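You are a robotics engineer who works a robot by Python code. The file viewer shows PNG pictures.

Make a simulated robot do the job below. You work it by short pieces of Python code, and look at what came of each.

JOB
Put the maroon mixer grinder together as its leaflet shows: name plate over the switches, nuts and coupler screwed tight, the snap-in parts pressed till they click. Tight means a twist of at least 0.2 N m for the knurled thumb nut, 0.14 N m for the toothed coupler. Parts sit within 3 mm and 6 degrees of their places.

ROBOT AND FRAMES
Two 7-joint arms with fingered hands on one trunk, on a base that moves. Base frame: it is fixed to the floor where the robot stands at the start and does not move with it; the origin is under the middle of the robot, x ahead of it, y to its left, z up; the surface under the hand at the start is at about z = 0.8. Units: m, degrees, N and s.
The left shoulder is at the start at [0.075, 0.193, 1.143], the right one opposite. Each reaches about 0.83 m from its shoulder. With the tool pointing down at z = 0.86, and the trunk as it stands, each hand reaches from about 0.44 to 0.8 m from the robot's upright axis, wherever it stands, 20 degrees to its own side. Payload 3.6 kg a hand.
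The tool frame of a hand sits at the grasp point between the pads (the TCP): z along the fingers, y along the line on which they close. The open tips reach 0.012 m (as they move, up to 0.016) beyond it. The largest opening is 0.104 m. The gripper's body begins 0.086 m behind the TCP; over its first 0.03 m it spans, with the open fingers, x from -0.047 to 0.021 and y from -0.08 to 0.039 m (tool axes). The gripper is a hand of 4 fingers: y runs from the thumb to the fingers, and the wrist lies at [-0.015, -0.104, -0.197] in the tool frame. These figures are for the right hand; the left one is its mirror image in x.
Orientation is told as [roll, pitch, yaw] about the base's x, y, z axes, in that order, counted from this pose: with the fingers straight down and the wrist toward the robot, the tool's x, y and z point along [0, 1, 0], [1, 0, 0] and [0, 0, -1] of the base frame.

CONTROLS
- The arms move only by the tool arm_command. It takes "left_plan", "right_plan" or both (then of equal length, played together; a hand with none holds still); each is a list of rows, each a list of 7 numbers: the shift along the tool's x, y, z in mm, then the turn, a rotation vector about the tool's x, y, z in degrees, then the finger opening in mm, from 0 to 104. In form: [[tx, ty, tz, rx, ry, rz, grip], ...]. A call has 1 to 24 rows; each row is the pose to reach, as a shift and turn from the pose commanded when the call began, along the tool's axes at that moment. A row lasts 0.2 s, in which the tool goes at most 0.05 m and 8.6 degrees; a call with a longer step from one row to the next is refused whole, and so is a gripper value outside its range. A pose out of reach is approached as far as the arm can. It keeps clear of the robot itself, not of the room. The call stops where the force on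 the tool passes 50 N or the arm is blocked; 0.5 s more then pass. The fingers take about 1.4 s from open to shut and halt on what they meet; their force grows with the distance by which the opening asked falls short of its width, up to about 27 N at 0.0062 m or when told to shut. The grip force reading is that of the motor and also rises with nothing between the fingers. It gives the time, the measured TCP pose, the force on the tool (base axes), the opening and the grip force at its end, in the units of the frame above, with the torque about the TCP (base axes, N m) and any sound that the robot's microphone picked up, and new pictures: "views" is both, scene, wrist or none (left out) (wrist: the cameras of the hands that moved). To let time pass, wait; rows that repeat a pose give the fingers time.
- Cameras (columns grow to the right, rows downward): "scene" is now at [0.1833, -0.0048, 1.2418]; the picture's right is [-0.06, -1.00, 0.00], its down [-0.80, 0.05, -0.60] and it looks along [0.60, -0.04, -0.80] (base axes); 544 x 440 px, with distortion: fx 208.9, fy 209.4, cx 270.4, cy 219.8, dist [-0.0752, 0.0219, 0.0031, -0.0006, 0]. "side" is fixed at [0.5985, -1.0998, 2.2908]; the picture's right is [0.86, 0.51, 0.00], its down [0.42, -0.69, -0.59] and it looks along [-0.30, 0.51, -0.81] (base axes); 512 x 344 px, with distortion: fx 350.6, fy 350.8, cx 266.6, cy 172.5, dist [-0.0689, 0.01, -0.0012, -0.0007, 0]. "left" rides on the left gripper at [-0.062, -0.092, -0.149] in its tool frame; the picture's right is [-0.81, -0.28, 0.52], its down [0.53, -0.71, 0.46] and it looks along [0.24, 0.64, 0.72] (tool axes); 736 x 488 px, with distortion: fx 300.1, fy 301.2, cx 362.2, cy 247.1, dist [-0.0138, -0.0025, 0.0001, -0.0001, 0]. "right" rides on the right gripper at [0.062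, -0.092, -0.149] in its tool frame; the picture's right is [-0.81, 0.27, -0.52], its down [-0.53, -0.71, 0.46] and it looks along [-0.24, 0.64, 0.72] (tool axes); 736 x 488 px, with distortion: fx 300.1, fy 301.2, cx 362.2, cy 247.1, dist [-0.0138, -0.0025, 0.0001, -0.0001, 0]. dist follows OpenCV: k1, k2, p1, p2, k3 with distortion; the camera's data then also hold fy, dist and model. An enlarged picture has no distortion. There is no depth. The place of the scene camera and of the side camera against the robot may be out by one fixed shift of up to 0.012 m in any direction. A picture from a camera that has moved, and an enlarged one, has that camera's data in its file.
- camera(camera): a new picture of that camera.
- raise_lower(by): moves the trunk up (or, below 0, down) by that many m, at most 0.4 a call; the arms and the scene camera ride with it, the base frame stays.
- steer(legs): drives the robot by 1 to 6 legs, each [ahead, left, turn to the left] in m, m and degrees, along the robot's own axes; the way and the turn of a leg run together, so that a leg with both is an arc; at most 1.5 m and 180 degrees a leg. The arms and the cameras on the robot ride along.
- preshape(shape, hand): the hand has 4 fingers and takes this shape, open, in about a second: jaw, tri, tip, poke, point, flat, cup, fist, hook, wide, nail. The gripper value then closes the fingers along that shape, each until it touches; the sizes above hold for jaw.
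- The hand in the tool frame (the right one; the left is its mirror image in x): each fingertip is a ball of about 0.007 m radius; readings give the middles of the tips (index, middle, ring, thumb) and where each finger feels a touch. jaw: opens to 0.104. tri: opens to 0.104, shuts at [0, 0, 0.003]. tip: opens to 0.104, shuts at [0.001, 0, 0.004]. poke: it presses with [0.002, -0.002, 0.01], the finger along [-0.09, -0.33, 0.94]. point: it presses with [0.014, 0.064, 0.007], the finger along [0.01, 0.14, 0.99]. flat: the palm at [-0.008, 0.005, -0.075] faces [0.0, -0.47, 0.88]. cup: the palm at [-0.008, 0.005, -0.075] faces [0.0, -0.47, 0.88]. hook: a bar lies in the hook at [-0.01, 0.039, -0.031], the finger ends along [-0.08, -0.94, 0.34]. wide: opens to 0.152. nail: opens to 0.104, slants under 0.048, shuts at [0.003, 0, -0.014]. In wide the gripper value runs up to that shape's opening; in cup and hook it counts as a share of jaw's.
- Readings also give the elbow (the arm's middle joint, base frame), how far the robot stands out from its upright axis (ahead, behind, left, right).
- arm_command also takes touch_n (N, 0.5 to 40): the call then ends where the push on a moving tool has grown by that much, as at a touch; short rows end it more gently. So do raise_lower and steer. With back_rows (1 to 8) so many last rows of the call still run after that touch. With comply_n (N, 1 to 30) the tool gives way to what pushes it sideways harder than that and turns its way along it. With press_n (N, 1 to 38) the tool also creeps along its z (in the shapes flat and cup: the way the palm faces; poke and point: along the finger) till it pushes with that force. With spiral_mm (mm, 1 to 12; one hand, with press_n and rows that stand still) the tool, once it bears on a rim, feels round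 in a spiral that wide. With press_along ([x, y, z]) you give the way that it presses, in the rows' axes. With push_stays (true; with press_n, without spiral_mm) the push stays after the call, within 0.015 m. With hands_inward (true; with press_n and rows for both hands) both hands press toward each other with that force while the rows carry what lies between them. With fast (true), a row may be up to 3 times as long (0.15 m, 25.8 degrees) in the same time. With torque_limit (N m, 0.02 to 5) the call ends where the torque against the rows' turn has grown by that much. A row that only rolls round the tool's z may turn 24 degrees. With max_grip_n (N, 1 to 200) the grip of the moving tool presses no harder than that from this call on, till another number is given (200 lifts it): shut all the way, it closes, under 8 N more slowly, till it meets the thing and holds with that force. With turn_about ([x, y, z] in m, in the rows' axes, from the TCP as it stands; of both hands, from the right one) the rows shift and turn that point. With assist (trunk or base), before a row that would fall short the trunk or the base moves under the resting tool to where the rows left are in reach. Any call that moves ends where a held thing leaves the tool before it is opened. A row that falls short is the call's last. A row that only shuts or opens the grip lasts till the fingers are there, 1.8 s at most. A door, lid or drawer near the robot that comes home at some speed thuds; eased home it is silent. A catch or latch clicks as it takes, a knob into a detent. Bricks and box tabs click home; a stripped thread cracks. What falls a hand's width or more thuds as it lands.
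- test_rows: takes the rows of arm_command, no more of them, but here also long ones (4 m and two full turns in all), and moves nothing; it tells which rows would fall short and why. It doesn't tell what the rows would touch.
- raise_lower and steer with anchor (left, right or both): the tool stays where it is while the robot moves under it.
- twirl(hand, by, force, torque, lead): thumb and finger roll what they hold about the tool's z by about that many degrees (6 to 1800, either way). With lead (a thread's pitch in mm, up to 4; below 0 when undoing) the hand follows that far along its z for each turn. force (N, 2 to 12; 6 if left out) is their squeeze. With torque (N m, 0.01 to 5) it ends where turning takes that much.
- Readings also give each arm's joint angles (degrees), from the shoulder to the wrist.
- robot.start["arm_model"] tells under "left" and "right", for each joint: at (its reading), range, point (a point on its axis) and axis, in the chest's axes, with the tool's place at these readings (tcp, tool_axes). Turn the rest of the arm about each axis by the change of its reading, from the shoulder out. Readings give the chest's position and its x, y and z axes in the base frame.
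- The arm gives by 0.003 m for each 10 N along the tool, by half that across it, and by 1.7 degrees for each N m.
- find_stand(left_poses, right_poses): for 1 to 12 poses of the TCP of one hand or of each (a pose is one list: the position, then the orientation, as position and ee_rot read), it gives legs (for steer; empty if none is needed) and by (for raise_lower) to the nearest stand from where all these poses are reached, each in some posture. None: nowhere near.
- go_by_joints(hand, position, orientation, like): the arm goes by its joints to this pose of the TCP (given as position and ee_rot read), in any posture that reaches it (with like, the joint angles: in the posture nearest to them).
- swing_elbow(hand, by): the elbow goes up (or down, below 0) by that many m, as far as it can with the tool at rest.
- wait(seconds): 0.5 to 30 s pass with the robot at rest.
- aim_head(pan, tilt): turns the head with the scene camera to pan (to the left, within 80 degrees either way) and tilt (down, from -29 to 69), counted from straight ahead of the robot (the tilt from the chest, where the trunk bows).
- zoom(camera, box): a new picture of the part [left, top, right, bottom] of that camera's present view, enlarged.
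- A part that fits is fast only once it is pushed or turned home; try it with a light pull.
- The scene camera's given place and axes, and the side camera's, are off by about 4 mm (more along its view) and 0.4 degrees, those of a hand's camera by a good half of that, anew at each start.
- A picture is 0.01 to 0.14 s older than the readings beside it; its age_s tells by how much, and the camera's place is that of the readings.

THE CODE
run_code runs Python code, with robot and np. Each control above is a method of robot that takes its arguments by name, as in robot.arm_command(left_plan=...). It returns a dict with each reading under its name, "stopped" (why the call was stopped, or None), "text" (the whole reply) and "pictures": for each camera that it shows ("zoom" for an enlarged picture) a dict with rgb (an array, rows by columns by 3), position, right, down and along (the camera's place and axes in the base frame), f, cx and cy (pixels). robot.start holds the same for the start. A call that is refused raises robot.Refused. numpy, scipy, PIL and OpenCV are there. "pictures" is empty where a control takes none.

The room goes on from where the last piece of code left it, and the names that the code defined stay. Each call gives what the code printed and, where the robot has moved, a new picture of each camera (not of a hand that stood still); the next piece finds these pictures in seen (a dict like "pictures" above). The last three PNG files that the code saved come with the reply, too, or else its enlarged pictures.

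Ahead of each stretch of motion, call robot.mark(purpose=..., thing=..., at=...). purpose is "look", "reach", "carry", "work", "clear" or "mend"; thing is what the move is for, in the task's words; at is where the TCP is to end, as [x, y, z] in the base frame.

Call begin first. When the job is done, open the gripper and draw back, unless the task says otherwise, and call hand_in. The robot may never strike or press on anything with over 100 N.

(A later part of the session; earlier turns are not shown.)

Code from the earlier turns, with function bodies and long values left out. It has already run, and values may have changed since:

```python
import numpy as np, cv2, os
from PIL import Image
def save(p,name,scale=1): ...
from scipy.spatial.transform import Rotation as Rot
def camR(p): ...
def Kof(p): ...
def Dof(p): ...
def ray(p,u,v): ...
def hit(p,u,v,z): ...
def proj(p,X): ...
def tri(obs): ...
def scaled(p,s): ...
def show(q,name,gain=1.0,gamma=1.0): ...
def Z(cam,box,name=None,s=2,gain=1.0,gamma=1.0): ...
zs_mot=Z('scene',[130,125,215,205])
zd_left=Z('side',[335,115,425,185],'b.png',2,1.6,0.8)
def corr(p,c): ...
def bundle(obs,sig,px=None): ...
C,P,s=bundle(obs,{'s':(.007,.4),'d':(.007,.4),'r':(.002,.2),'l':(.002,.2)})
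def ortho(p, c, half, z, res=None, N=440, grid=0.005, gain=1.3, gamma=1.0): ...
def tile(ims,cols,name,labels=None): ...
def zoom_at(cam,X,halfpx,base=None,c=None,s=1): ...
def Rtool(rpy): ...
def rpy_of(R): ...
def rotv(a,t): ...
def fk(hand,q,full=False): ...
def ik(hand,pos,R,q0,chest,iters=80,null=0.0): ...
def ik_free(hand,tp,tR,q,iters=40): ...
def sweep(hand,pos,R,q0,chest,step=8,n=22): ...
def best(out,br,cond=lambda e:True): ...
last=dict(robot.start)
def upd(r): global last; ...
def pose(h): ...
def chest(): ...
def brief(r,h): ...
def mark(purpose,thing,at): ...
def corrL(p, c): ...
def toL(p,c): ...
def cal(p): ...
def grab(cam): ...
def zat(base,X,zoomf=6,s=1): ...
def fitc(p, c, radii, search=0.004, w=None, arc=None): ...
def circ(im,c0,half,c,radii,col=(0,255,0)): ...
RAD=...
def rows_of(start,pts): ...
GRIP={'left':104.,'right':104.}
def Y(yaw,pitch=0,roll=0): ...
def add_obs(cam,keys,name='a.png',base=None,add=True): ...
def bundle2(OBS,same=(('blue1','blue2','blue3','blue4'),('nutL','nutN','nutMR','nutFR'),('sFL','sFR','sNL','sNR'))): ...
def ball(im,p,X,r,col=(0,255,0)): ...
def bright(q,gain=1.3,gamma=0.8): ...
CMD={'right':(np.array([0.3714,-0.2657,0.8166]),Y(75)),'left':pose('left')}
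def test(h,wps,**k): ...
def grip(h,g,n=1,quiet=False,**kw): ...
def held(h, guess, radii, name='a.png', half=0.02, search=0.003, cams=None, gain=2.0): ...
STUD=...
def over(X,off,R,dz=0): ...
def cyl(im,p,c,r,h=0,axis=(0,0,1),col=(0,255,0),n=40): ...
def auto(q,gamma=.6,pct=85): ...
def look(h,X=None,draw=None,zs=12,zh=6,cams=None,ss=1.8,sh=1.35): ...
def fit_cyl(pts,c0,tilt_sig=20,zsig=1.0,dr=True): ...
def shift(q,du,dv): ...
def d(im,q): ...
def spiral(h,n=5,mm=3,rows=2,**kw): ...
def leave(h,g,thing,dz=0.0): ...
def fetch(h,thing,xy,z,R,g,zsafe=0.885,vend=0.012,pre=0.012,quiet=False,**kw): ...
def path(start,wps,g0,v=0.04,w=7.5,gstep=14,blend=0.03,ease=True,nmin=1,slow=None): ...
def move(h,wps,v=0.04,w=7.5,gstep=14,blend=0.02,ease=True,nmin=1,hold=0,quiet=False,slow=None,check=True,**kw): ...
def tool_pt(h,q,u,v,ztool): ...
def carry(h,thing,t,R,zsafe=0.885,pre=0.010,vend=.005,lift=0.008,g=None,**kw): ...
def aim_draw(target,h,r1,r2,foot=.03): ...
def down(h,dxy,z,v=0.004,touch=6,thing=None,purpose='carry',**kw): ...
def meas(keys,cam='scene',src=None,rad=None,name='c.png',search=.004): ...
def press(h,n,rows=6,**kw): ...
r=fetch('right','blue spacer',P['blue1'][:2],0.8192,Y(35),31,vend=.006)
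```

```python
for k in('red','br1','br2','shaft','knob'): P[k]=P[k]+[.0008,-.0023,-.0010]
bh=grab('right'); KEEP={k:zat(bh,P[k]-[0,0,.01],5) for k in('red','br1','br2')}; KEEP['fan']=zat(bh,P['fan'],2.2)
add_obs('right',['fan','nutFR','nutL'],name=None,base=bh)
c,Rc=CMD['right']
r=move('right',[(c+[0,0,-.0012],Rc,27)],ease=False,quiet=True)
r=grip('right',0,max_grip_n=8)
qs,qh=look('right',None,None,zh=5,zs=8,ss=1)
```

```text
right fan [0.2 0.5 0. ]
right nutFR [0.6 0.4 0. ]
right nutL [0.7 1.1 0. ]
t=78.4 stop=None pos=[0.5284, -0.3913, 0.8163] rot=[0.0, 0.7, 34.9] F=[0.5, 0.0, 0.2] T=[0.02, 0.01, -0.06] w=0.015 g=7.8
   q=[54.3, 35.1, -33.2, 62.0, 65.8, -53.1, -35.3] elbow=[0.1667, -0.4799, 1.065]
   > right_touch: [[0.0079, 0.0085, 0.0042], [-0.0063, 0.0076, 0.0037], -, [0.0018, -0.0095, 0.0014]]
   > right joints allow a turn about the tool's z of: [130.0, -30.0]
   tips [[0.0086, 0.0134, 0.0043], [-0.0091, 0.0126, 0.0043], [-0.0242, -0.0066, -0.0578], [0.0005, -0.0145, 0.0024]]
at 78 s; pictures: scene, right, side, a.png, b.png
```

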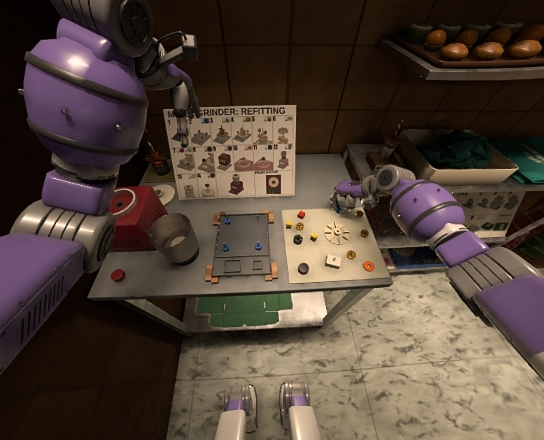

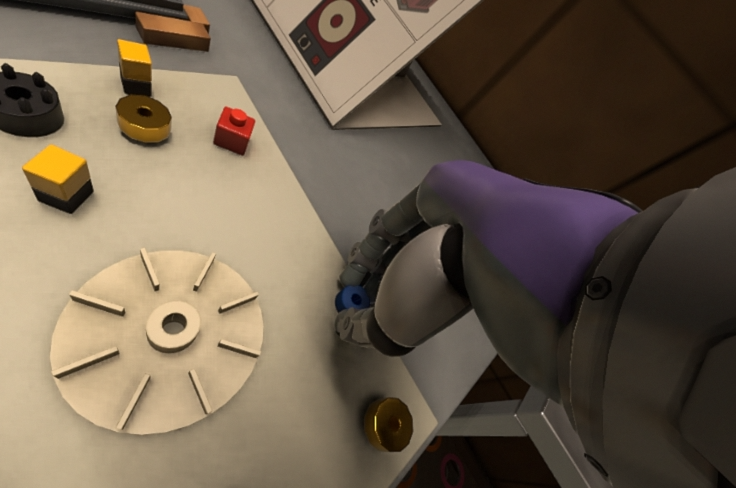

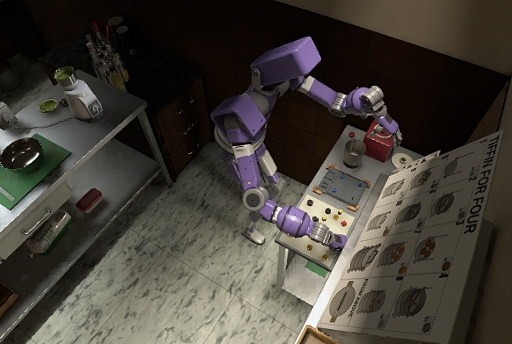

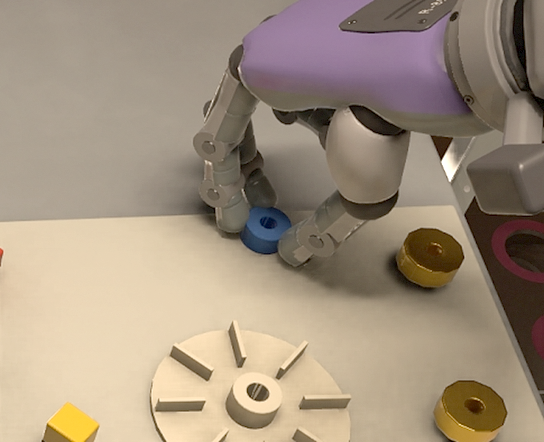

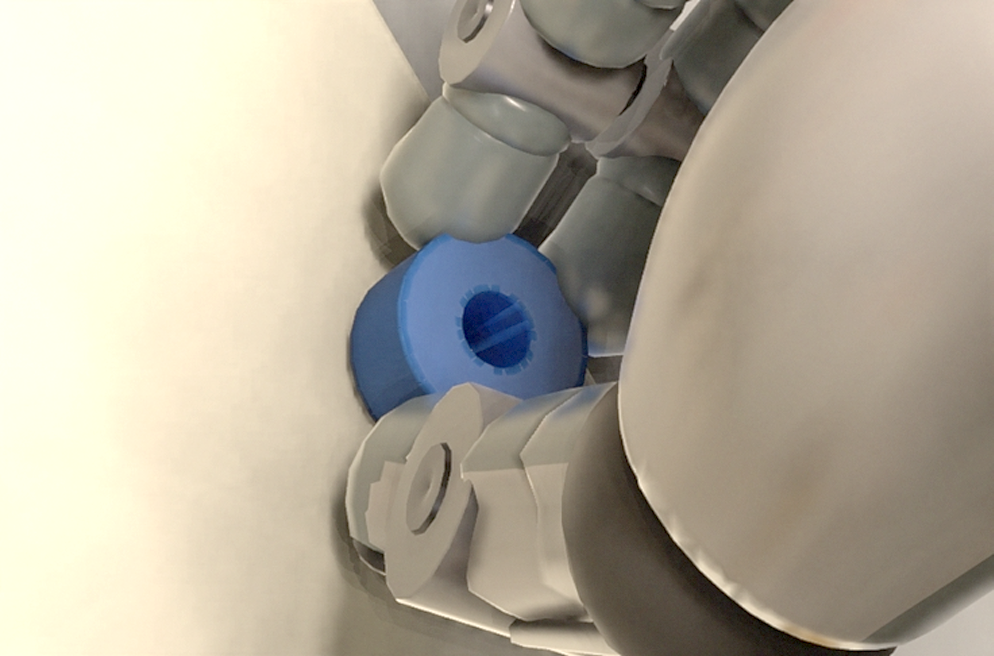

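```python
NREAD={'left':1,'right':2}
def fuse(h):
    # running mean of the noisy readings, folded into my estimate of the commanded pose
    p,R=pose(h); c,Rc=CMD[h]; g=max(1/(NREAD[h]+1),.2); NREAD[h]+=1
    CMD[h]=(c+g*(p-c),Rot.from_rotvec(g*Rot.from_matrix(R@Rc.T).as_rotvec()).as_matrix()@Rc)
_move=move
def move(h,wps,**k):
    r=_move(h,wps,**k)
    if r['stopped'] or 'press_n' in k or 'comply_n' in k: NREAD[h]=1
    elif np.linalg.norm(r[h+'_wrist_force'])<3: fuse(h)
    return r
flow=move
CMD['right']=(CMD['right'][0]+[0,0,-.0005],Rot.from_euler('y',.5,degrees=True).as_matrix()@CMD['right'][1])
off=tool_pt('right',qh,497,330,.001); print(off)
t=over(STUD['sFR']+[-.0002,-.0002,0],off,Y(70),0.012+0.003)
r=carry('right','blue spacer',t,Y(70),hold=1)
X=CMD['right'][0]+CMD['right'][1]@off
qs,qh=look('right',CMD['right'][0]-[0,0,.012],aim_draw(STUD['sFR'],(X[2],.012),.0096,.0035),zh=5)
```

```text
[-0.0004  0.0004  0.001 ]
t=81.5 stop=None pos=[0.493, -0.1119, 0.8578] rot=[-0.1, -0.1, 70.4] F=[1.4, -0.5, -0.7] T=[0.0, 0.01, -0.01] w=0.0122 g=8.7
   q=[63.3, 14.1, -47.9, 67.7, 62.8, -63.9, -39.9] elbow=[0.2251, -0.3639, 1.0603]
   > right_touch: [[0.0071, 0.0086, 0.0042], [-0.0066, 0.0087, 0.0046], -, [0.0013, -0.0092, 0.0025]]
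   > right joints allow a turn about the tool's z of: [150.0, -40.0]
   meas-cmd [ 0.5  1.2 -3.8]
at 82 s; pictures: scene, right, side, a.png, b.png
```

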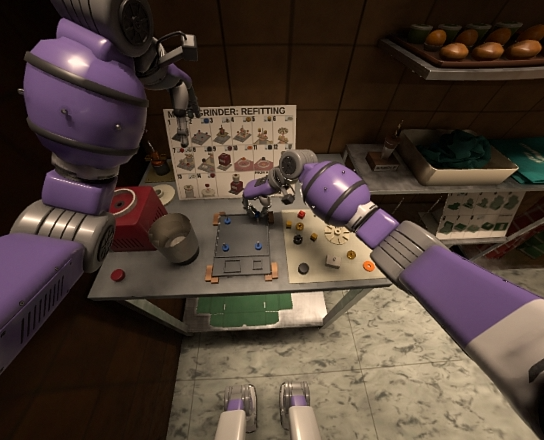

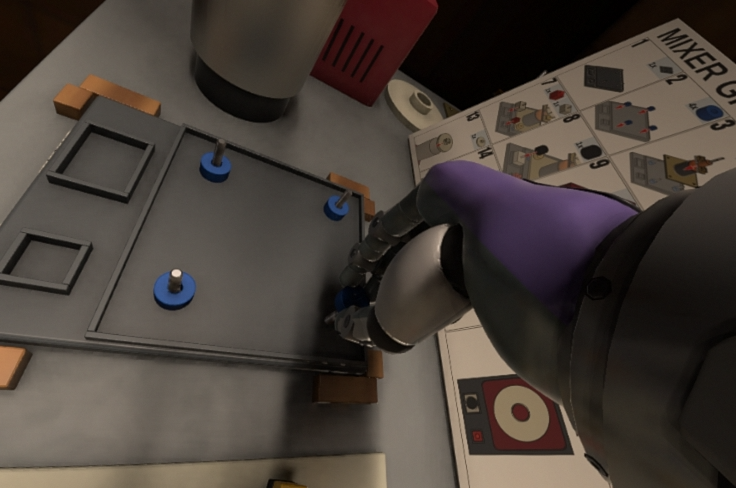

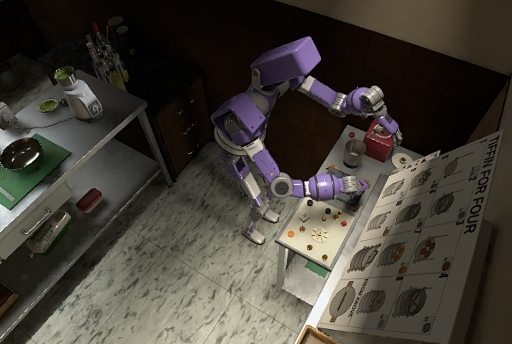

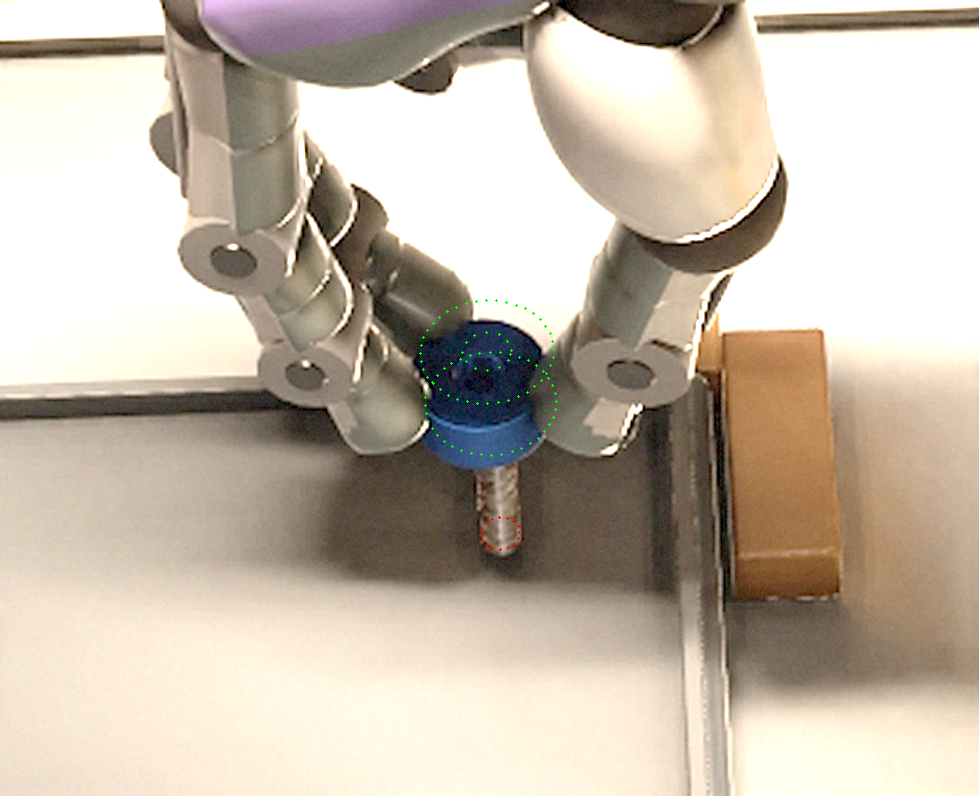

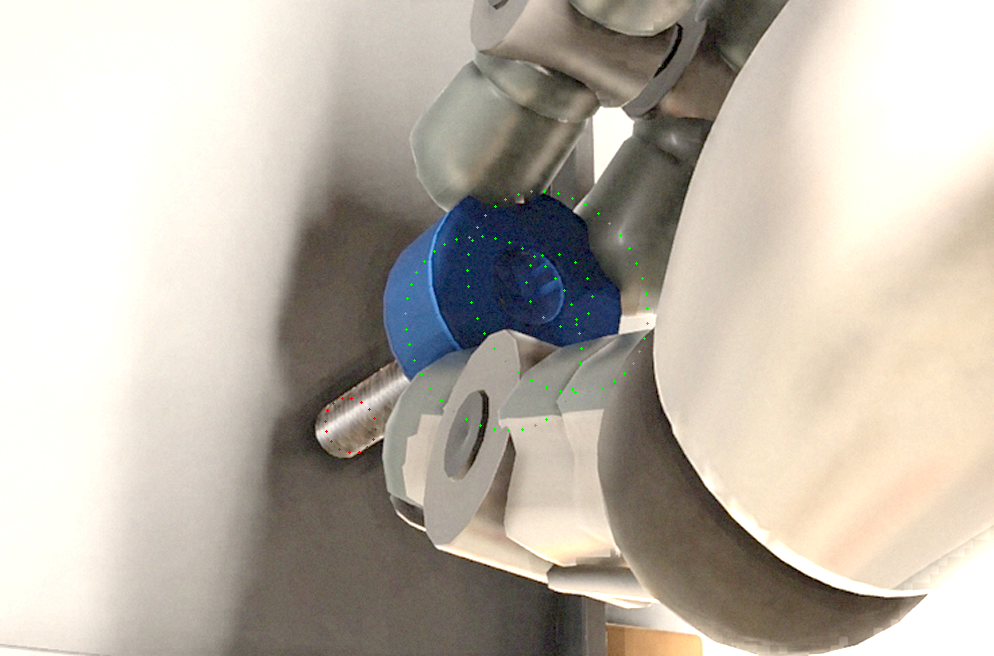

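```python
def solve_off(X,views,zprior=(0,2.0)):
    A=[];b=[]
    for q,du,dv in views:
        J=np.array([(proj(q,X+e*.001)[0]-proj(q,X)[0]) for e in np.eye(3)]).T; s=np.linalg.norm(X-q['position'])/q['f']/.0003
        A+=list(J*s); b+=[du*s,dv*s]
    A.append([0,0,1/zprior[1]]); b.append(zprior[0]/zprior[1])
    x=np.linalg.lstsq(np.array(A),np.array(b),rcond=None)[0]; print('offset mm',np.round(x,2),'res',np.round((np.array(A)@x-b)*.3,2)); return x/1000
d=solve_off(STUD['sFR'],[(qs,-5,8),(qh,-13,-5)],(-1.5,1.5))
d2=solve_off(STUD['sFR'],[(qs,-7,16),(qh,-21,-8)],(-1.5,1.5))
```

```text
offset mm [-0.7   0.77 -1.14] res [ 0.02  0.11  0.1  -0.01  0.07]
offset mm [-1.41  1.14 -1.79] res [-0.01 -0.09 -0.08  0.01 -0.06]
at 82 s; pictures: none, as the robot has not moved
```

```python
r=down('right',[.0008,-.0008],0.829,touch=8,thing='blue spacer')
```

```text
t=84.0 stop=None pos=[0.4938, -0.1139, 0.8285] rot=[-0.1, -0.2, 70.3] F=[-0.3, 1.3, 0.2] T=[0.0, 0.02, 0.03] w=0.0125 g=8.4
   q=[62.1, 12.4, -48.0, 62.1, 63.3, -60.6, -44.4] elbow=[0.2226, -0.3531, 1.051]
   > right_touch: [[0.0077, 0.0088, 0.004], [-0.0055, 0.008, 0.0042], -, [0.0014, -0.0084, 0.0029]]
   > right joints allow a turn about the tool's z of: [140.0, -30.0]
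   meas-cmd [ 0.3 -0.4 -0.5]
at 84 s; pictures: scene, right, side
```

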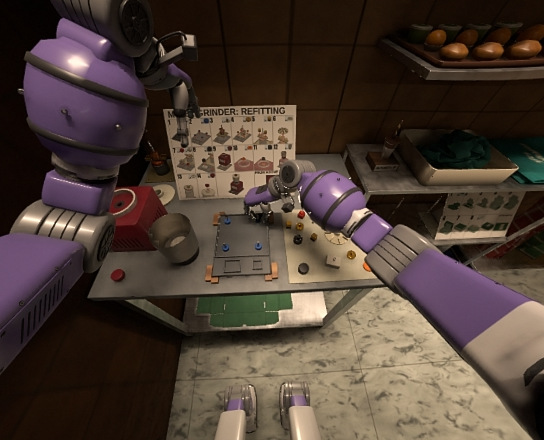

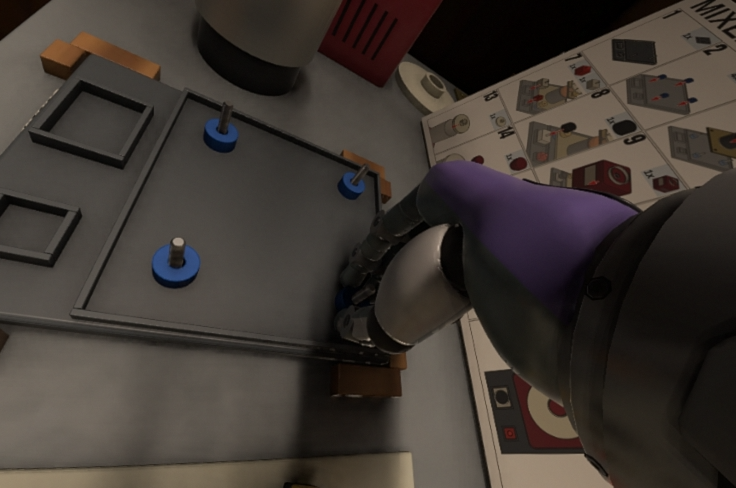

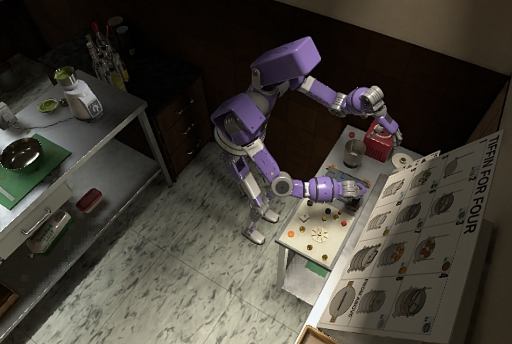

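```python
bs=grab('scene')
qm=scaled(zat(bs,[0.775,0.275,0.88],8),2); show(qm,'a.png',2.2,0.7)
qm0=dict(zs_mot); qm0['cam']='scene'; show(qm0,'b.png',2.0,0.7)
bh=grab('right'); qm2=scaled(zat(bh,[0.7,0.275,0.86],5),1.4); show(qm2,'c.png',2.2,0.7)
```

```text
at 84 s; pictures: a.png, b.png, c.png
```

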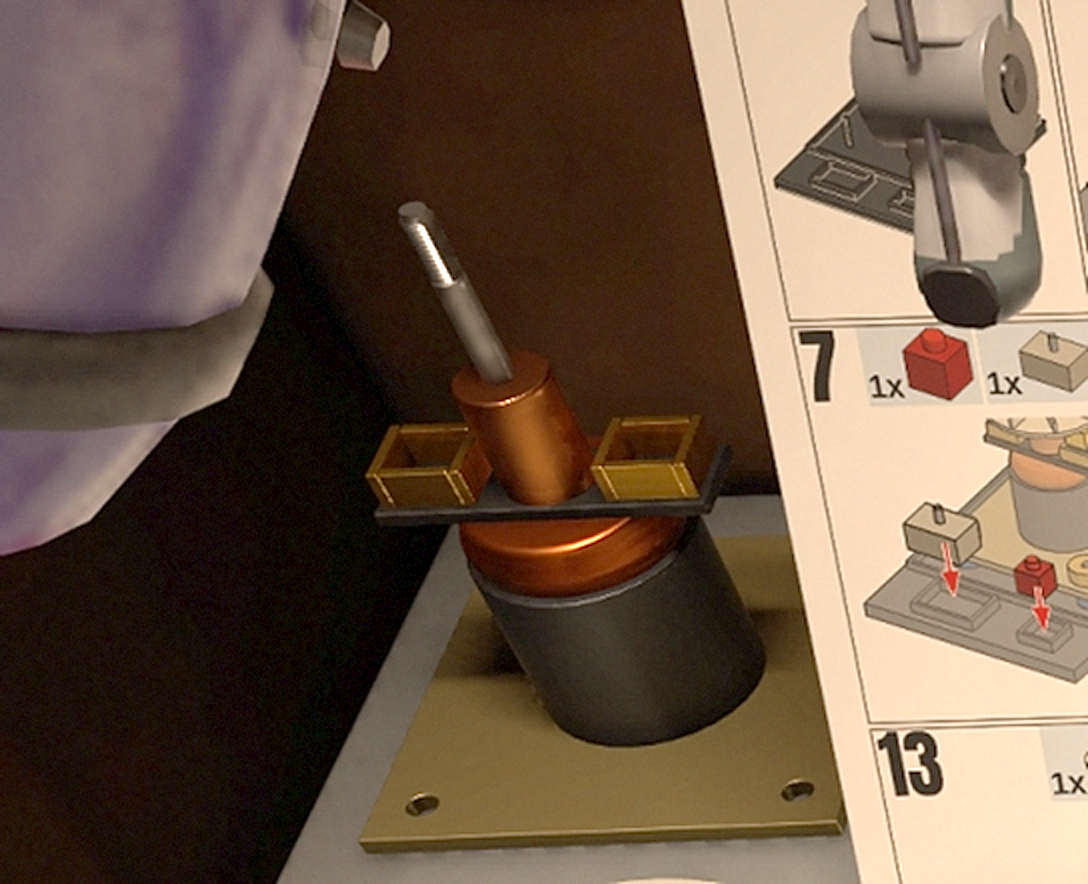

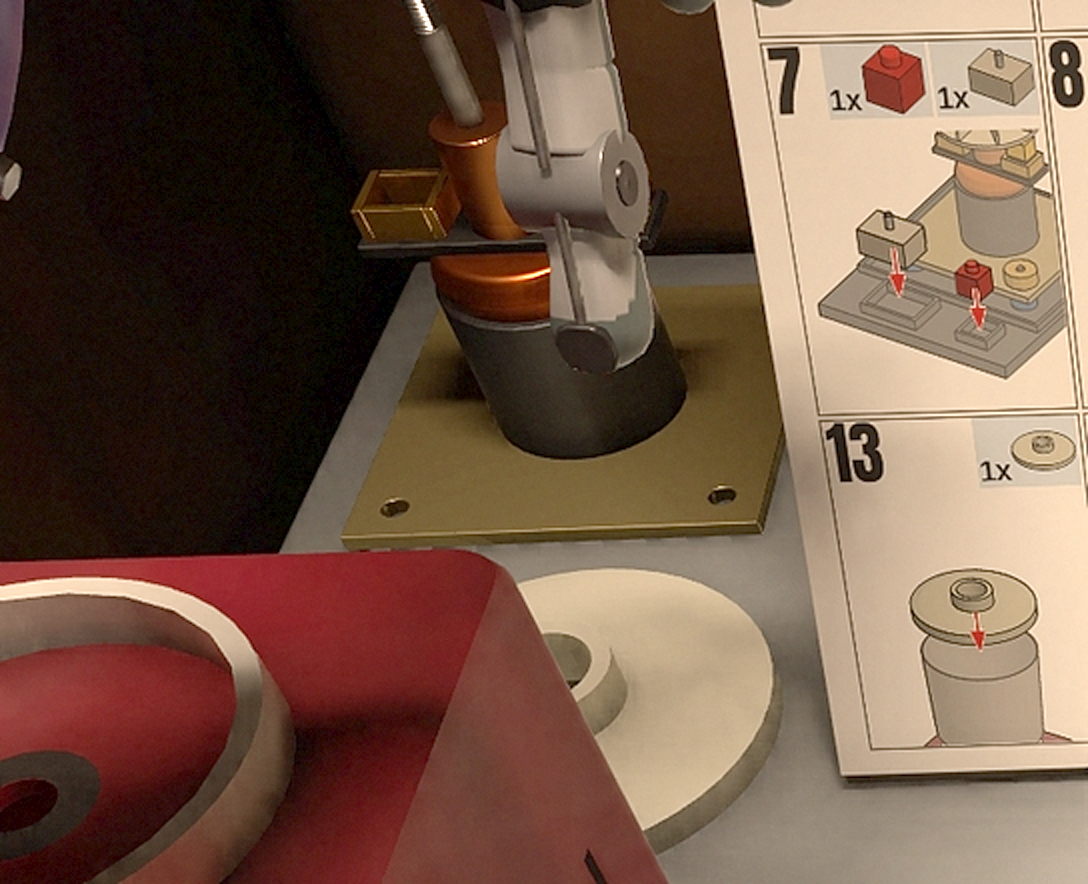

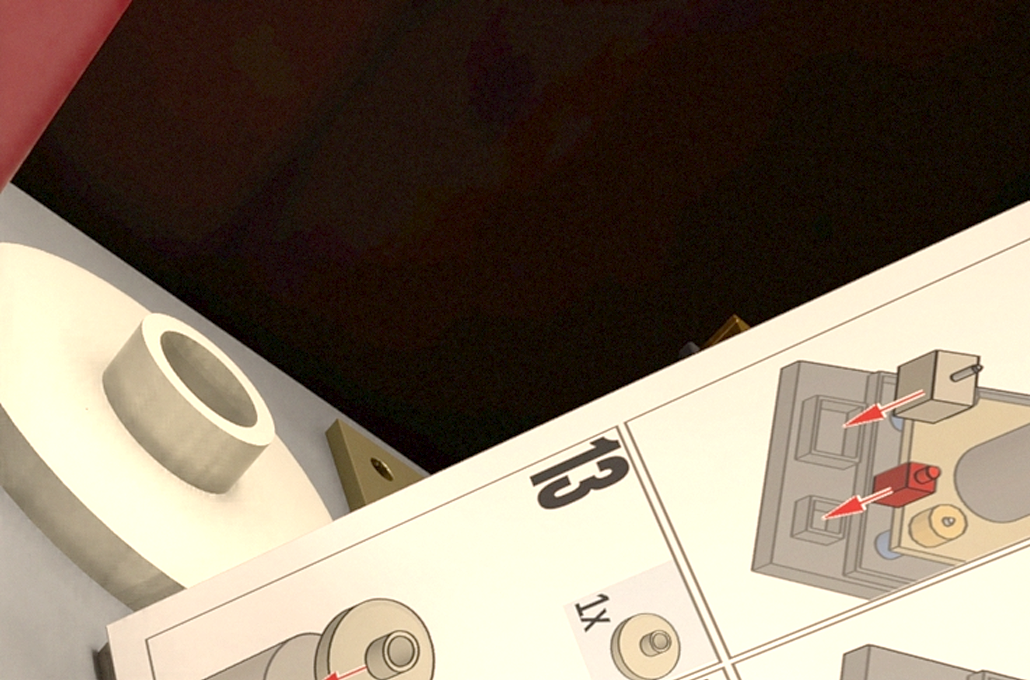

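```python
a=cal(qm); b=cal(qm0); c=cal(qm2)
print('hole L',tri([(a,422,804),(b,395,507),(c,381,469)]))
print('hole R',tri([(a,797,791),(b,722,495)]))
print('corner L',tri([(a,360,841),(b,342,538),(c,338,419)]))
hl=hit(a,422,804,.8085); hr=hit(a,797,791,.8085); print(hl,hr,np.linalg.norm(hl-hr))
e=(hl-hr)/np.linalg.norm(hl-hr); n=np.array([e[1],-e[0],0]); MC=(hl+hr)/2+n*.049; print('centre',MC,np.degrees(np.arctan2(n[1],n[0])))
def on_axis(q,u,v,xy):
    d=ray(q,u,v); o=q['position']; t=((np.array(xy[:2])-o[:2])@d[:2])/(d[:2]@d[:2]); X=o+t*d; return X[2],np.round((X[:2]-xy[:2])*1000,1)
for nme,uv in[('shaft top',(413,210)),('thread end',(451,281)),('comm top',(501,376))]: print(nme,on_axis(a,*uv,MC))
for nme,pa,pb in[('sockL near-left top',(366,477),(351,211)),('sockL far-left',(390,426),(371,170)),('bar near-left',(374,514),(358,244))]:
    print(nme,tri([(a,*pa),(b,*pb)]))
for z in(.878,.882,.886):
    ps=[hit(a,*uv,z) for uv in[(366,477),(390,426),(459,473),(591,467),(684,463),(701,416),(614,419)]]
    print(z,[np.round((x-MC)[:2]*1000,1) for x in ps])
print('lid hub',tri([(c,209,379),(cal(dict(zd_left,cam='side')),740,440)]))
im=bright(qm,2.2,.7); cyl(im,a,[*MC[:2],.8085],.0275); cyl(im,a,[*MC[:2],.858],.0275); cyl(im,a,[*MC[:2],.905],.011,.028); Image.fromarray(im).save('a.png')
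```

```text
hole L (array([0.7277, 0.3266, 0.8062]), array([0.9, 0.4, 1.2]))
hole R (array([0.7202, 0.2247, 0.8126]), array([0.2, 0.2]))
corner L (array([0.7145, 0.3387, 0.8059]), array([1.1, 0.6, 1.7]))
[0.7238 0.3247 0.8085] [0.7247 0.2272 0.8085] 0.09752056332600156
centre [0.7732 0.2764 0.8085] 0.5054225588293552
shaft top (np.float64(0.9486281948535926), array([-0.1,  0.2]))
thread end (np.float64(0.929708099980734), array([-0.,  0.]))
comm top (np.float64(0.9031971346838841), array([ 0., -0.]))
sockL near-left top (array([0.7572, 0.3126, 0.8862]), array([0.1, 0.1]))
sockL far-left (array([0.7786, 0.3134, 0.8859]), array([0., 0.]))
bar near-left (array([0.7504, 0.3114, 0.8801]), array([0.1, 0.1]))
0.878 [array([-4.5, 43.8]), array([17.1, 44.5]), array([-3.9, 20.7]), array([ -2.7, -12.2]), array([ -2. , -35.5]), array([ 18. , -34.7]), array([ 17.7, -12.5])]
0.882 [array([-10.2,  40. ]), array([11.2, 40.8]), array([-9.5, 17.1]), array([ -8.4, -15.5]), array([ -7.7, -38.6]), array([ 12.2, -37.7]), array([ 11.8, -15.7])]
0.886 [array([-15.9,  36.3]), array([ 5.4, 37.1]), array([-15.2,  13.6]), array([-14.1, -18.8]), array([-13.4, -41.7]), array([  6.3, -40.8]), array([  6., -19.])]
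lid hub (array([0.6332, 0.2519, 0.8277]), array([0.4, 0.4]))
at 84 s; pictures: a.png
```

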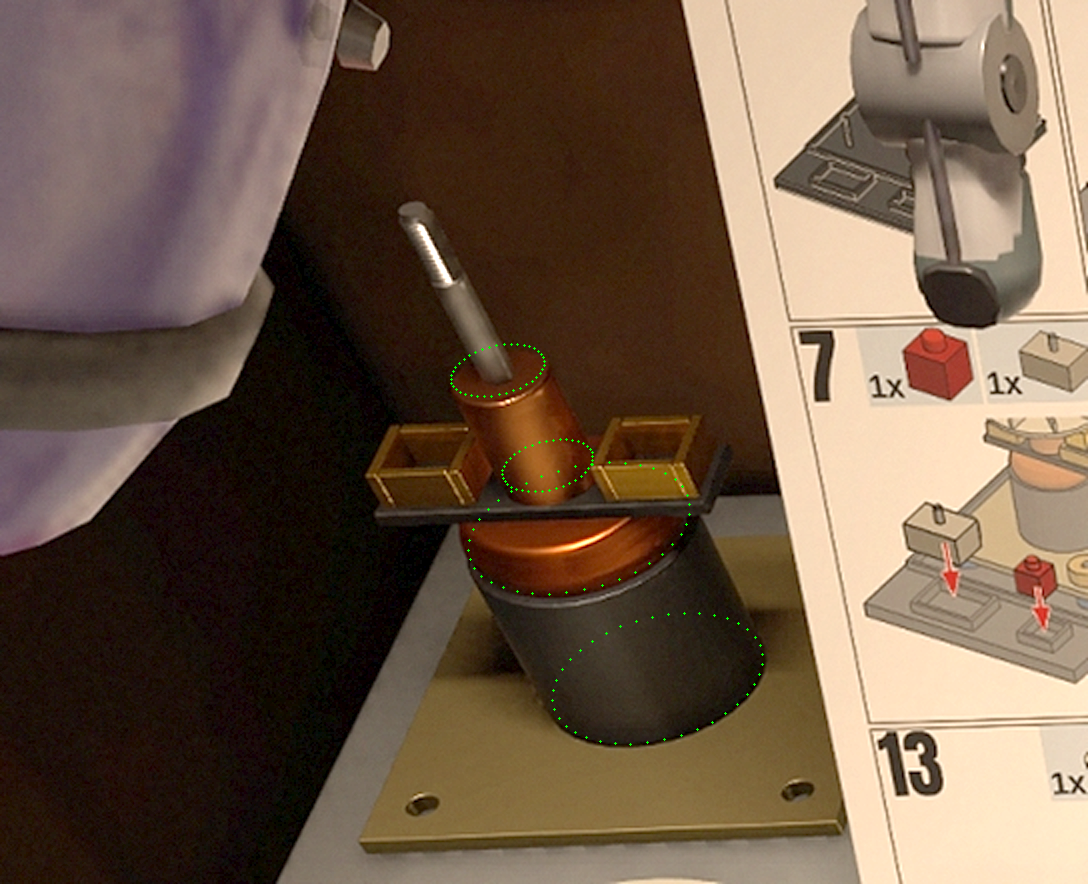

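```python
def simulate(hand,q,pts,ch):
    out=[]
    for p,R,g in pts:
        q,e,m,J=ik(hand,p,R,q,ch,iters=30); out.append((q,e,m,J))
    return out
ch=chest()
s=(np.array([0.3721,-0.2666,0.8163]),Y(75))
o=simulate('right',[45.6,46,-48.7,95.5,77.7,-56.2,-48.4],path(s,[([.372,-.266,.885],Y(75),0),([.49,-.014,.885],Y(75),0),([.49,-.014,.861],Y(75),0)],0),ch); print(np.round(o[-1][0],1))
def rep(o,step=3):
    for q,e,m,J in o[::step]+[o[-1]]: print(np.round(q),f'err {e*1000:.0f} marg {m:.0f} elbow',np.round(J[3],3),'wrist',np.round(J[5],3))
G=np.array([*MC[:2],0.897])
for d,yaw in(([.135,.06,0],8),([.12,.08,0],5),([.15,.03,0],10)):
    d=np.array(d); ch2=(ch[0]+d,ch[1]); s=(pose('left')[0]+d,pose('left')[1])
    print(d,yaw)
    o=simulate('left',last['left_joint angles'],path(s,[([.70,.276,1.10],Y(yaw),0),(G+[0,0,.085],Y(yaw),0),(G,Y(yaw),0)],0),ch2); rep(o,4)
print(robot.find_stand(left_poses=[[*map(float,G),0,0,8],[*map(float,G+[0,0,.16]),0,0,8]])['text'])
qd=scaled(zat(grab('side'),[0.553,0.27,0.87],8),2); show(qd,'a.png',2.5,0.7)
```

```text
[ 70.5   1.7 -57.3  54.   65.5 -58.8 -40.1]
[0.135 0.06  0.   ] 8
[  73.   19.  -22.  101.   24. -110.   26.] err 0 marg 5 elbow [0.387 0.224 1.113] wrist [0.55  0.113 1.325]
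[ 71.  30. -14.  88.  28. -98.  16.] err 0 marg 17 elbow [0.364 0.283 1.121] wrist [0.585 0.243 1.303]
[ 73.  26. -16.  60.  25. -75.   8.] err 0 marg 40 elbow [0.375 0.263 1.121] wrist [0.652 0.277 1.204]
[ 72.  21. -17.  40.  24. -55.   3.] err 0 marg 38 elbow [0.381 0.237 1.112] wrist [0.668 0.277 1.094]
[ 72.  21. -17.  40.  24. -55.   3.] err 0 marg 38 elbow [0.381 0.237 1.112] wrist [0.668 0.277 1.094]
[0.12 0.08 0.  ] 5
[  73.   19.  -22.  100.   25. -109.   26.] err 0 marg 6 elbow [0.372 0.244 1.113] wrist [0.537 0.134 1.324]
[ 74.  28. -15.  81.  29. -94.  12.] err 0 marg 21 elbow [0.357 0.297 1.129] wrist [0.59  0.268 1.298]
[ 77.  21. -18.  46.  25. -66.   3.] err 0 marg 44 elbow [0.379 0.259 1.136] wrist [0.665 0.282 1.175]
[ 77.  17. -19.  29.  26. -50.  -2.] err 0 marg 27 elbow [0.384 0.239 1.134] wrist [0.668 0.282 1.094]
[0.15 0.03 0.  ] 10
[  73.   19.  -22.  101.   24. -110.   26.] err 0 marg 5 elbow [0.401 0.195 1.112] wrist [0.563 0.085 1.325]
[  69.   31.  -12.   91.   29. -100.   16.] err 0 marg 15 elbow [0.369 0.263 1.116] wrist [0.586 0.225 1.304]
[ 70.  29. -13.  65.  26. -77.   8.] err 0 marg 38 elbow [0.376 0.251 1.115] wrist [0.649 0.273 1.21 ]
[ 69.  24. -15.  44.  24. -57.   3.] err 0 marg 42 elbow [0.383 0.224 1.102] wrist [0.668 0.273 1.094]
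[ 69.  24. -15.  44.  24. -57.   3.] err 0 marg 42 elbow [0.383 0.224 1.102] wrist [0.668 0.273 1.094]
legs: [[0.0, 0.15, 0.0], [0.0, 0.0, -60.0]]
by: -0.1
at 84 s; pictures: scene, side, a.png
```

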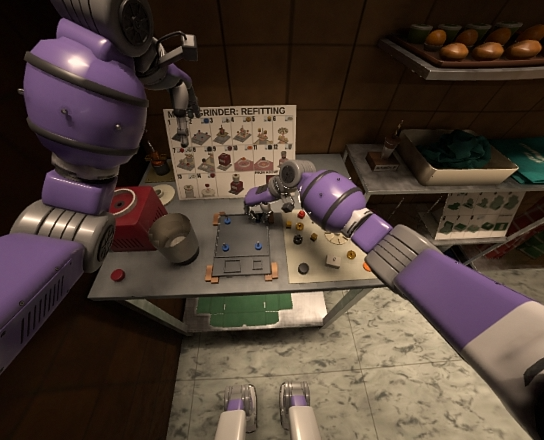

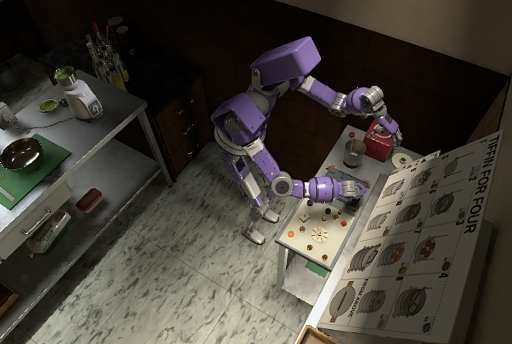

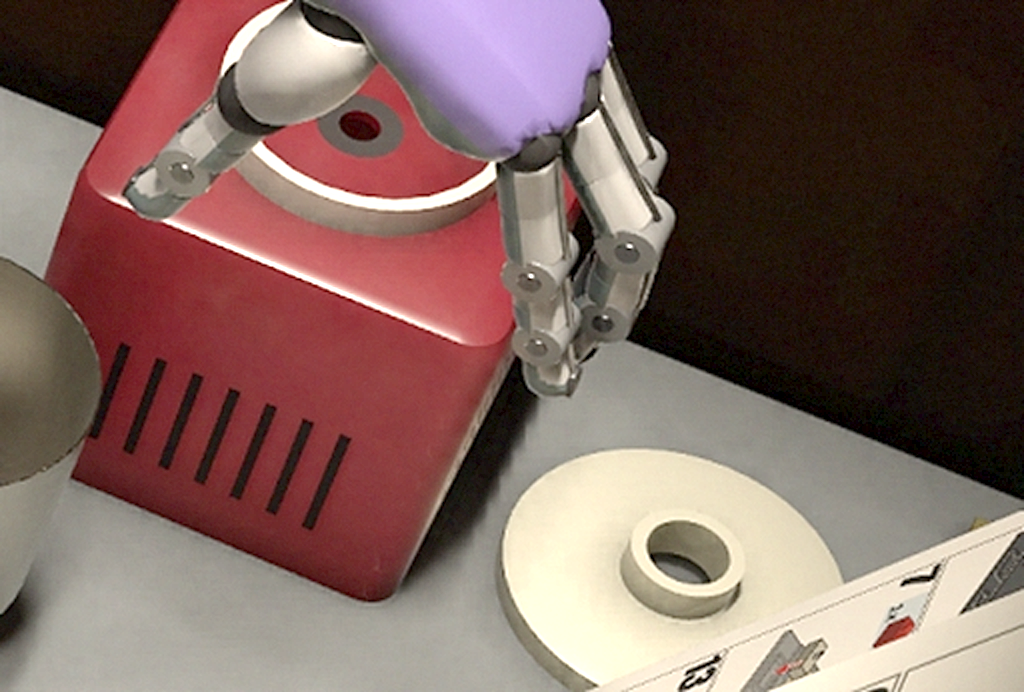

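```python
qd=Z('side',[190,80,330,240],'a.png',2,1.5,0.75); qd['cam']='side'
qs=Z('scene',[170,270,370,440],'b.png',1.6,1.5,0.75); qs['cam']='scene'
```

```text
at 84 s; pictures: a.png, b.png
```

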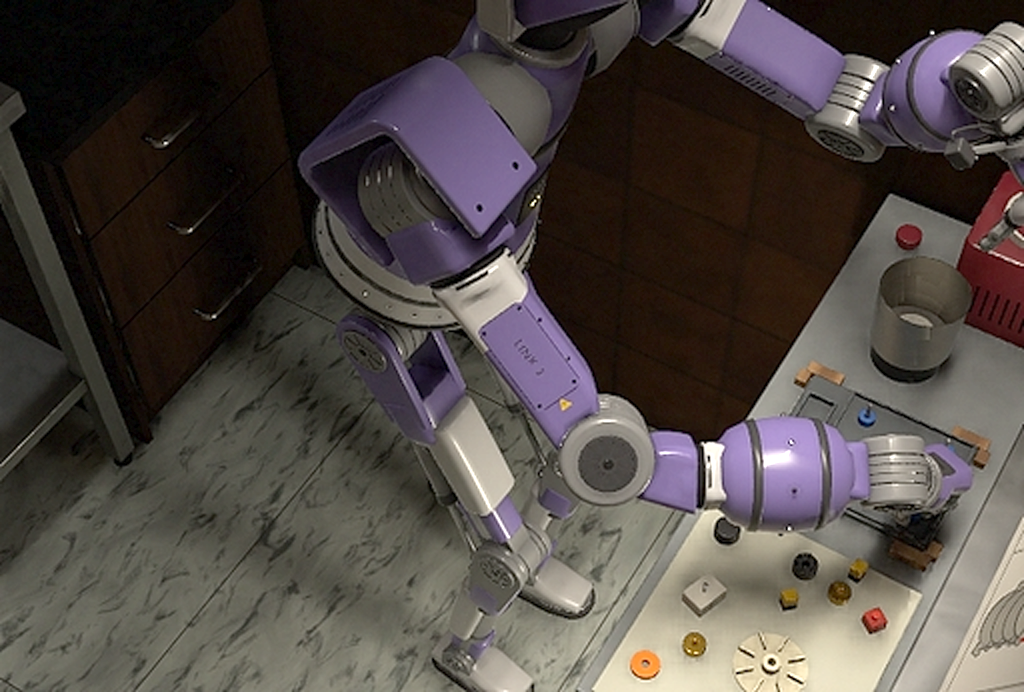

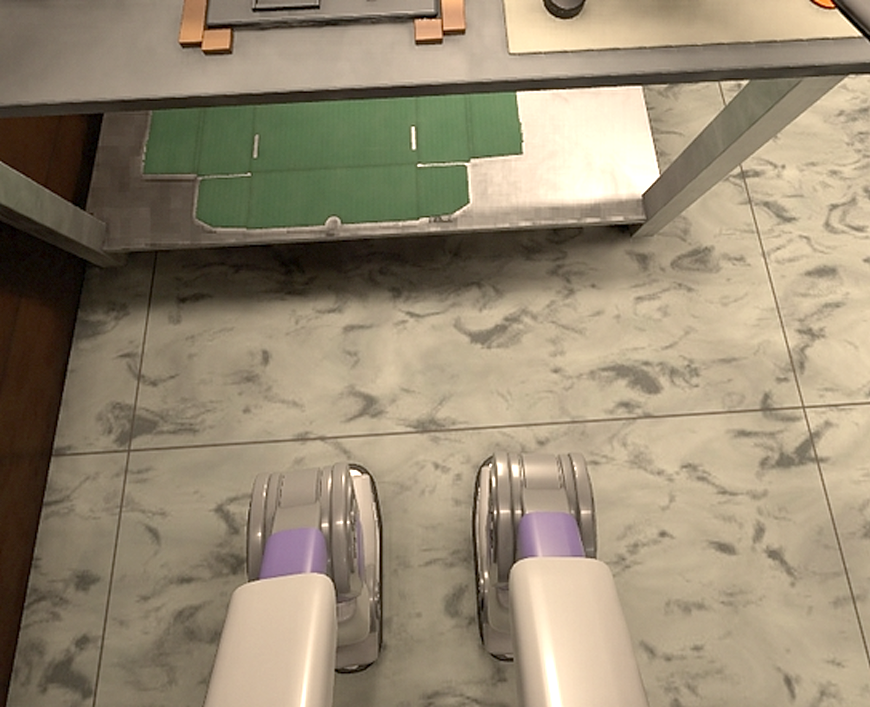

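```python
print(tri([(cal(qd),535,555),(cal(qs),545,460)]), hit(cal(qs),358,463,0.0))
leave('right',25,'blue spacer')
c,Rc=CMD['right']; park=np.array([0.385,-0.29,0.95]); mark('clear','blue spacer',park)
r=move('right',[([c[0],c[1],0.89],Rc,25),(park,Y(50),40)])
if not r['stopped']:
    mark('reach','motor',G)
    r=upd(robot.preshape(shape='tri',hand='left'))
    r=upd(robot.steer(legs=[[0.14,0.03,0]])); print(r['text'])
    for h in CMD: CMD[h]=pose(h); NREAD[h]=1
```

```text
(array([ 0.0535, -0.2232,  0.4979]), array([1.8, 1.8])) [ 0.0425 -0.0334  0.    ]
t=87.7 stop=None pos=[0.3852, -0.2893, 0.9503] rot=[-0.2, -0.1, 50.1] F=[0.0, -0.5, 0.4] T=[0.02, -0.02, 0.03] w=0.0389 g=0.2
   q=[43.7, 52.4, -31.4, 117.4, 64.8, -67.8, -8.6] elbow=[0.1014, -0.5469, 1.0872]
   > right joints allow a turn about the tool's z of: [80.0, -180.0]
   meas-cmd [0.2 0.7 0.3]
time_s: 90.5
left_position: [0.6555, 0.0493, 1.1316]
left_ee_rot: [-0.1, -0.2, 0.0]
left_wrist_force: [-0.9, -0.5, 0.5]
left_ft_torque: [0.03, 0.01, 0.01]
left_width: 0.102
left_grip_force: 0.0
left_shape: tri
left_fingertips: [[-0.008, 0.0574, 0.0029], [0.0091, 0.0584, 0.0045], [0.0252, -0.007, -0.0554], [0.0, -0.06, 0.0021]]
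left_joint angles: [73.6, 16.7, -23.4, 101.3, 23.9, -111.0, 27.4]
left_elbow: [0.3958, 0.184, 1.1125]
right_position: [0.5246, -0.2603, 0.9516]
right_ee_rot: [-0.2, 0.0, 50.2]
right_wrist_force: [-0.2, 0.0, 0.1]
right_ft_torque: [-0.01, -0.03, 0.03]
right_width: 0.0389
right_grip_force: 0.1
right_shape: tri
right_fingertips: [[0.0077, 0.0268, 0.0044], [-0.0093, 0.0267, 0.0045], [-0.0249, -0.0068, -0.0561], [-0.0004, -0.0286, 0.0028]]
right_joint angles: [43.8, 52.2, -31.5, 117.2, 64.8, -68.0, -8.7]
right_elbow: [0.2442, -0.5173, 1.0909]
trunk travel left (down, up): [-0.486, 0.051]
robot x, y, heading: [0.0909, -0.0894, 0.0]
stands out: [0.64, 0.26, 0.339, 0.509]
chest position: [0.1113, -0.0881, 1.2679]
chest axes: [[0.9517, 0.0, -0.307], [0.0, 1.0, 0.0002], [0.307, -0.0002, 0.9517]]
head pan, tilt: [-3.4, 53.0]
at 91 s; pictures: scene, right, left, side
```

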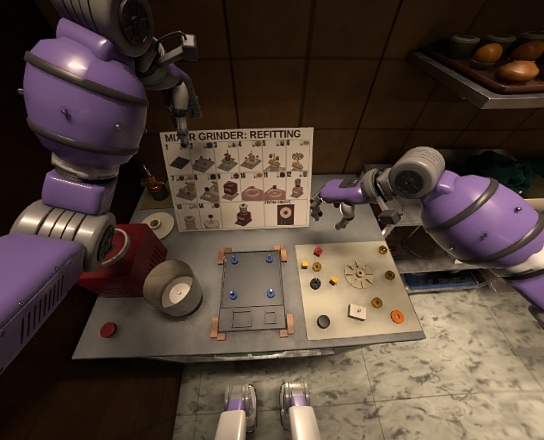

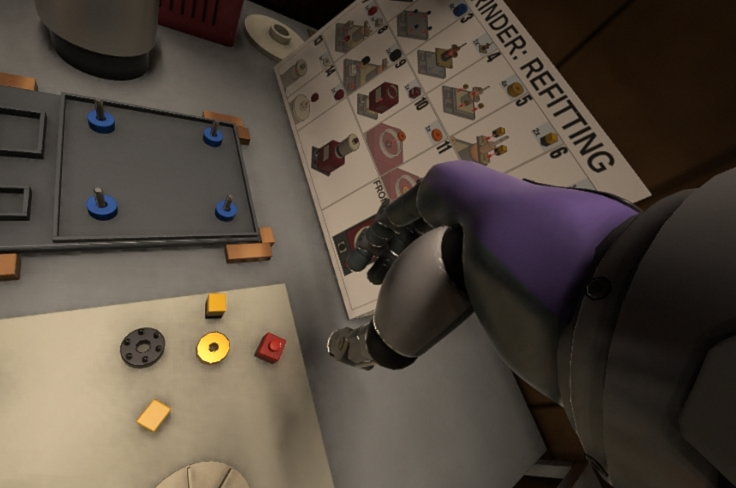

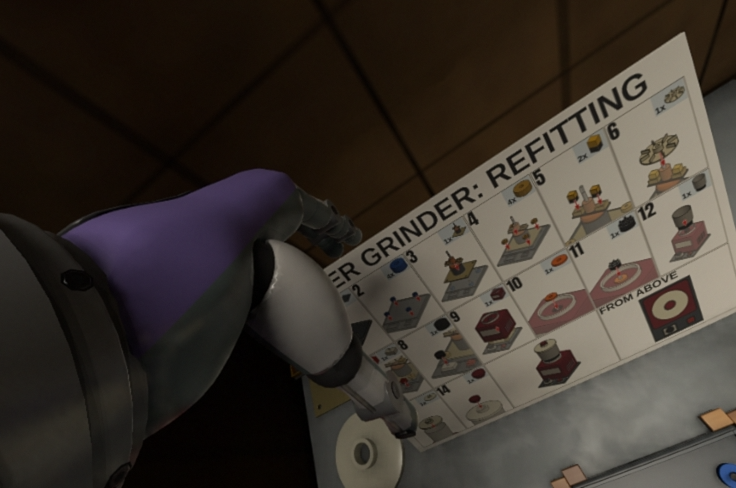

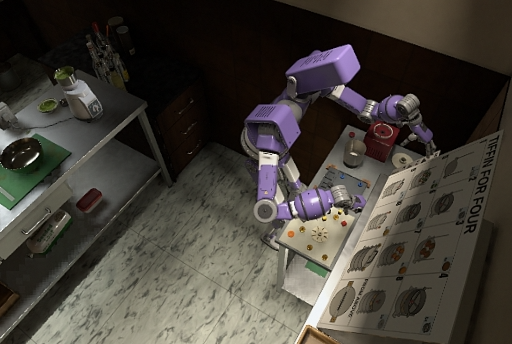

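```python
B2={c:grab(c) for c in('scene','right','left')}
print('leaf TR',tri([(cal(B2['left']),684,32),(cal(B2['right']),651,194),(cal(B2['scene']),313,127.5)]))
print('leaf TL',hit(cal(B2['scene']),160,132,1.068))
P['lid']=np.array([0.6332,0.2519,0.8277]); RAD['lid']=[.015,.0113]
add_obs('scene',['lid','nutL','fan','wash','coup','nutFR'],base=B2['scene'],name='a.png'); add_obs('left',['lid'],base=B2['left'],name='b.png'); add_obs('right',['nutL','coup'],base=B2['right'],name=None)
KEEP['jar2']=zat(B2['scene'],[.43,.135,.86],4.5); KEEP['cap2']=zat(B2['scene'],[.322,.283,.82],6); KEEP['mot2']=zat(B2['scene'],[.773,.276,.87],6)
for k in('red','br1','br2'): KEEP[k+'_r2']=zat(B2['right'],P[k],6); KEEP[k+'_s2']=zat(B2['scene'],P[k],6)
for k in('shaft','knob'): KEEP[k+'_s2']=zat(B2['scene'],P[k],6)
yawM=8
wps=[([.70,.20,1.135],Y(5),70),([.755,.272,1.09],Y(yawM),44),(G+[0,0,.075],Y(yawM),44)]
o=simulate('left',last['left_joint angles'],path(CMD['left'],wps+[(G,Y(yawM),44)],104),chest()); rep(o,2)
```

```text
leaf TR (array([ 0.7575, -0.2464,  1.0677]), array([1.1, 0.2, 0.9]))
leaf TL [0.7563 0.1703 1.068 ]
scene lid [-3.9  2.5  0. ]
scene nutL [-0.3 -0.2  0. ]
scene fan [-0.4 -0.3  0. ]
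scene wash [-0.2 -0.2  0. ]
scene coup [-0.5 -0.2  0. ]
scene nutFR [ 0.1 -0.2  0. ]
left lid [-1.9  0.6  0. ]
right nutL [-0.1 -0.2  0. ]
right coup [-0.6 -0.4  0. ]
[  74.   18.  -22.  100.   25. -110.   26.] err 0 marg 5 elbow [0.393 0.193 1.116] wrist [0.556 0.084 1.329]
[  75.   25.  -17.   93.   27. -105.   20.] err 0 marg 10 elbow [0.386 0.226 1.127] wrist [0.578 0.154 1.331]
[ 76.  29. -15.  82.  29. -98.  13.] err 0 marg 17 elbow [0.382 0.247 1.141] wrist [0.605 0.219 1.323]
[ 79.  29. -15.  64.  27. -85.   6.] err 0 marg 30 elbow [0.388 0.248 1.155] wrist [0.645 0.266 1.286]
[ 76.  27. -15.  55.  27. -74.   4.] err 0 marg 41 elbow [0.384 0.24  1.137] wrist [0.661 0.275 1.214]
[ 73.  24. -16.  44.  26. -61.   1.] err 0 marg 42 elbow [0.383 0.227 1.122] wrist [0.668 0.277 1.137]
[ 73.  23. -16.  36.  27. -53.  -2.] err 0 marg 34 elbow [0.385 0.217 1.119] wrist [0.668 0.277 1.094]
[ 73.  23. -16.  36.  27. -53.  -2.] err 0 marg 34 elbow [0.385 0.217 1.119] wrist [0.668 0.277 1.094]
at 91 s; pictures: a.png, b.png
```

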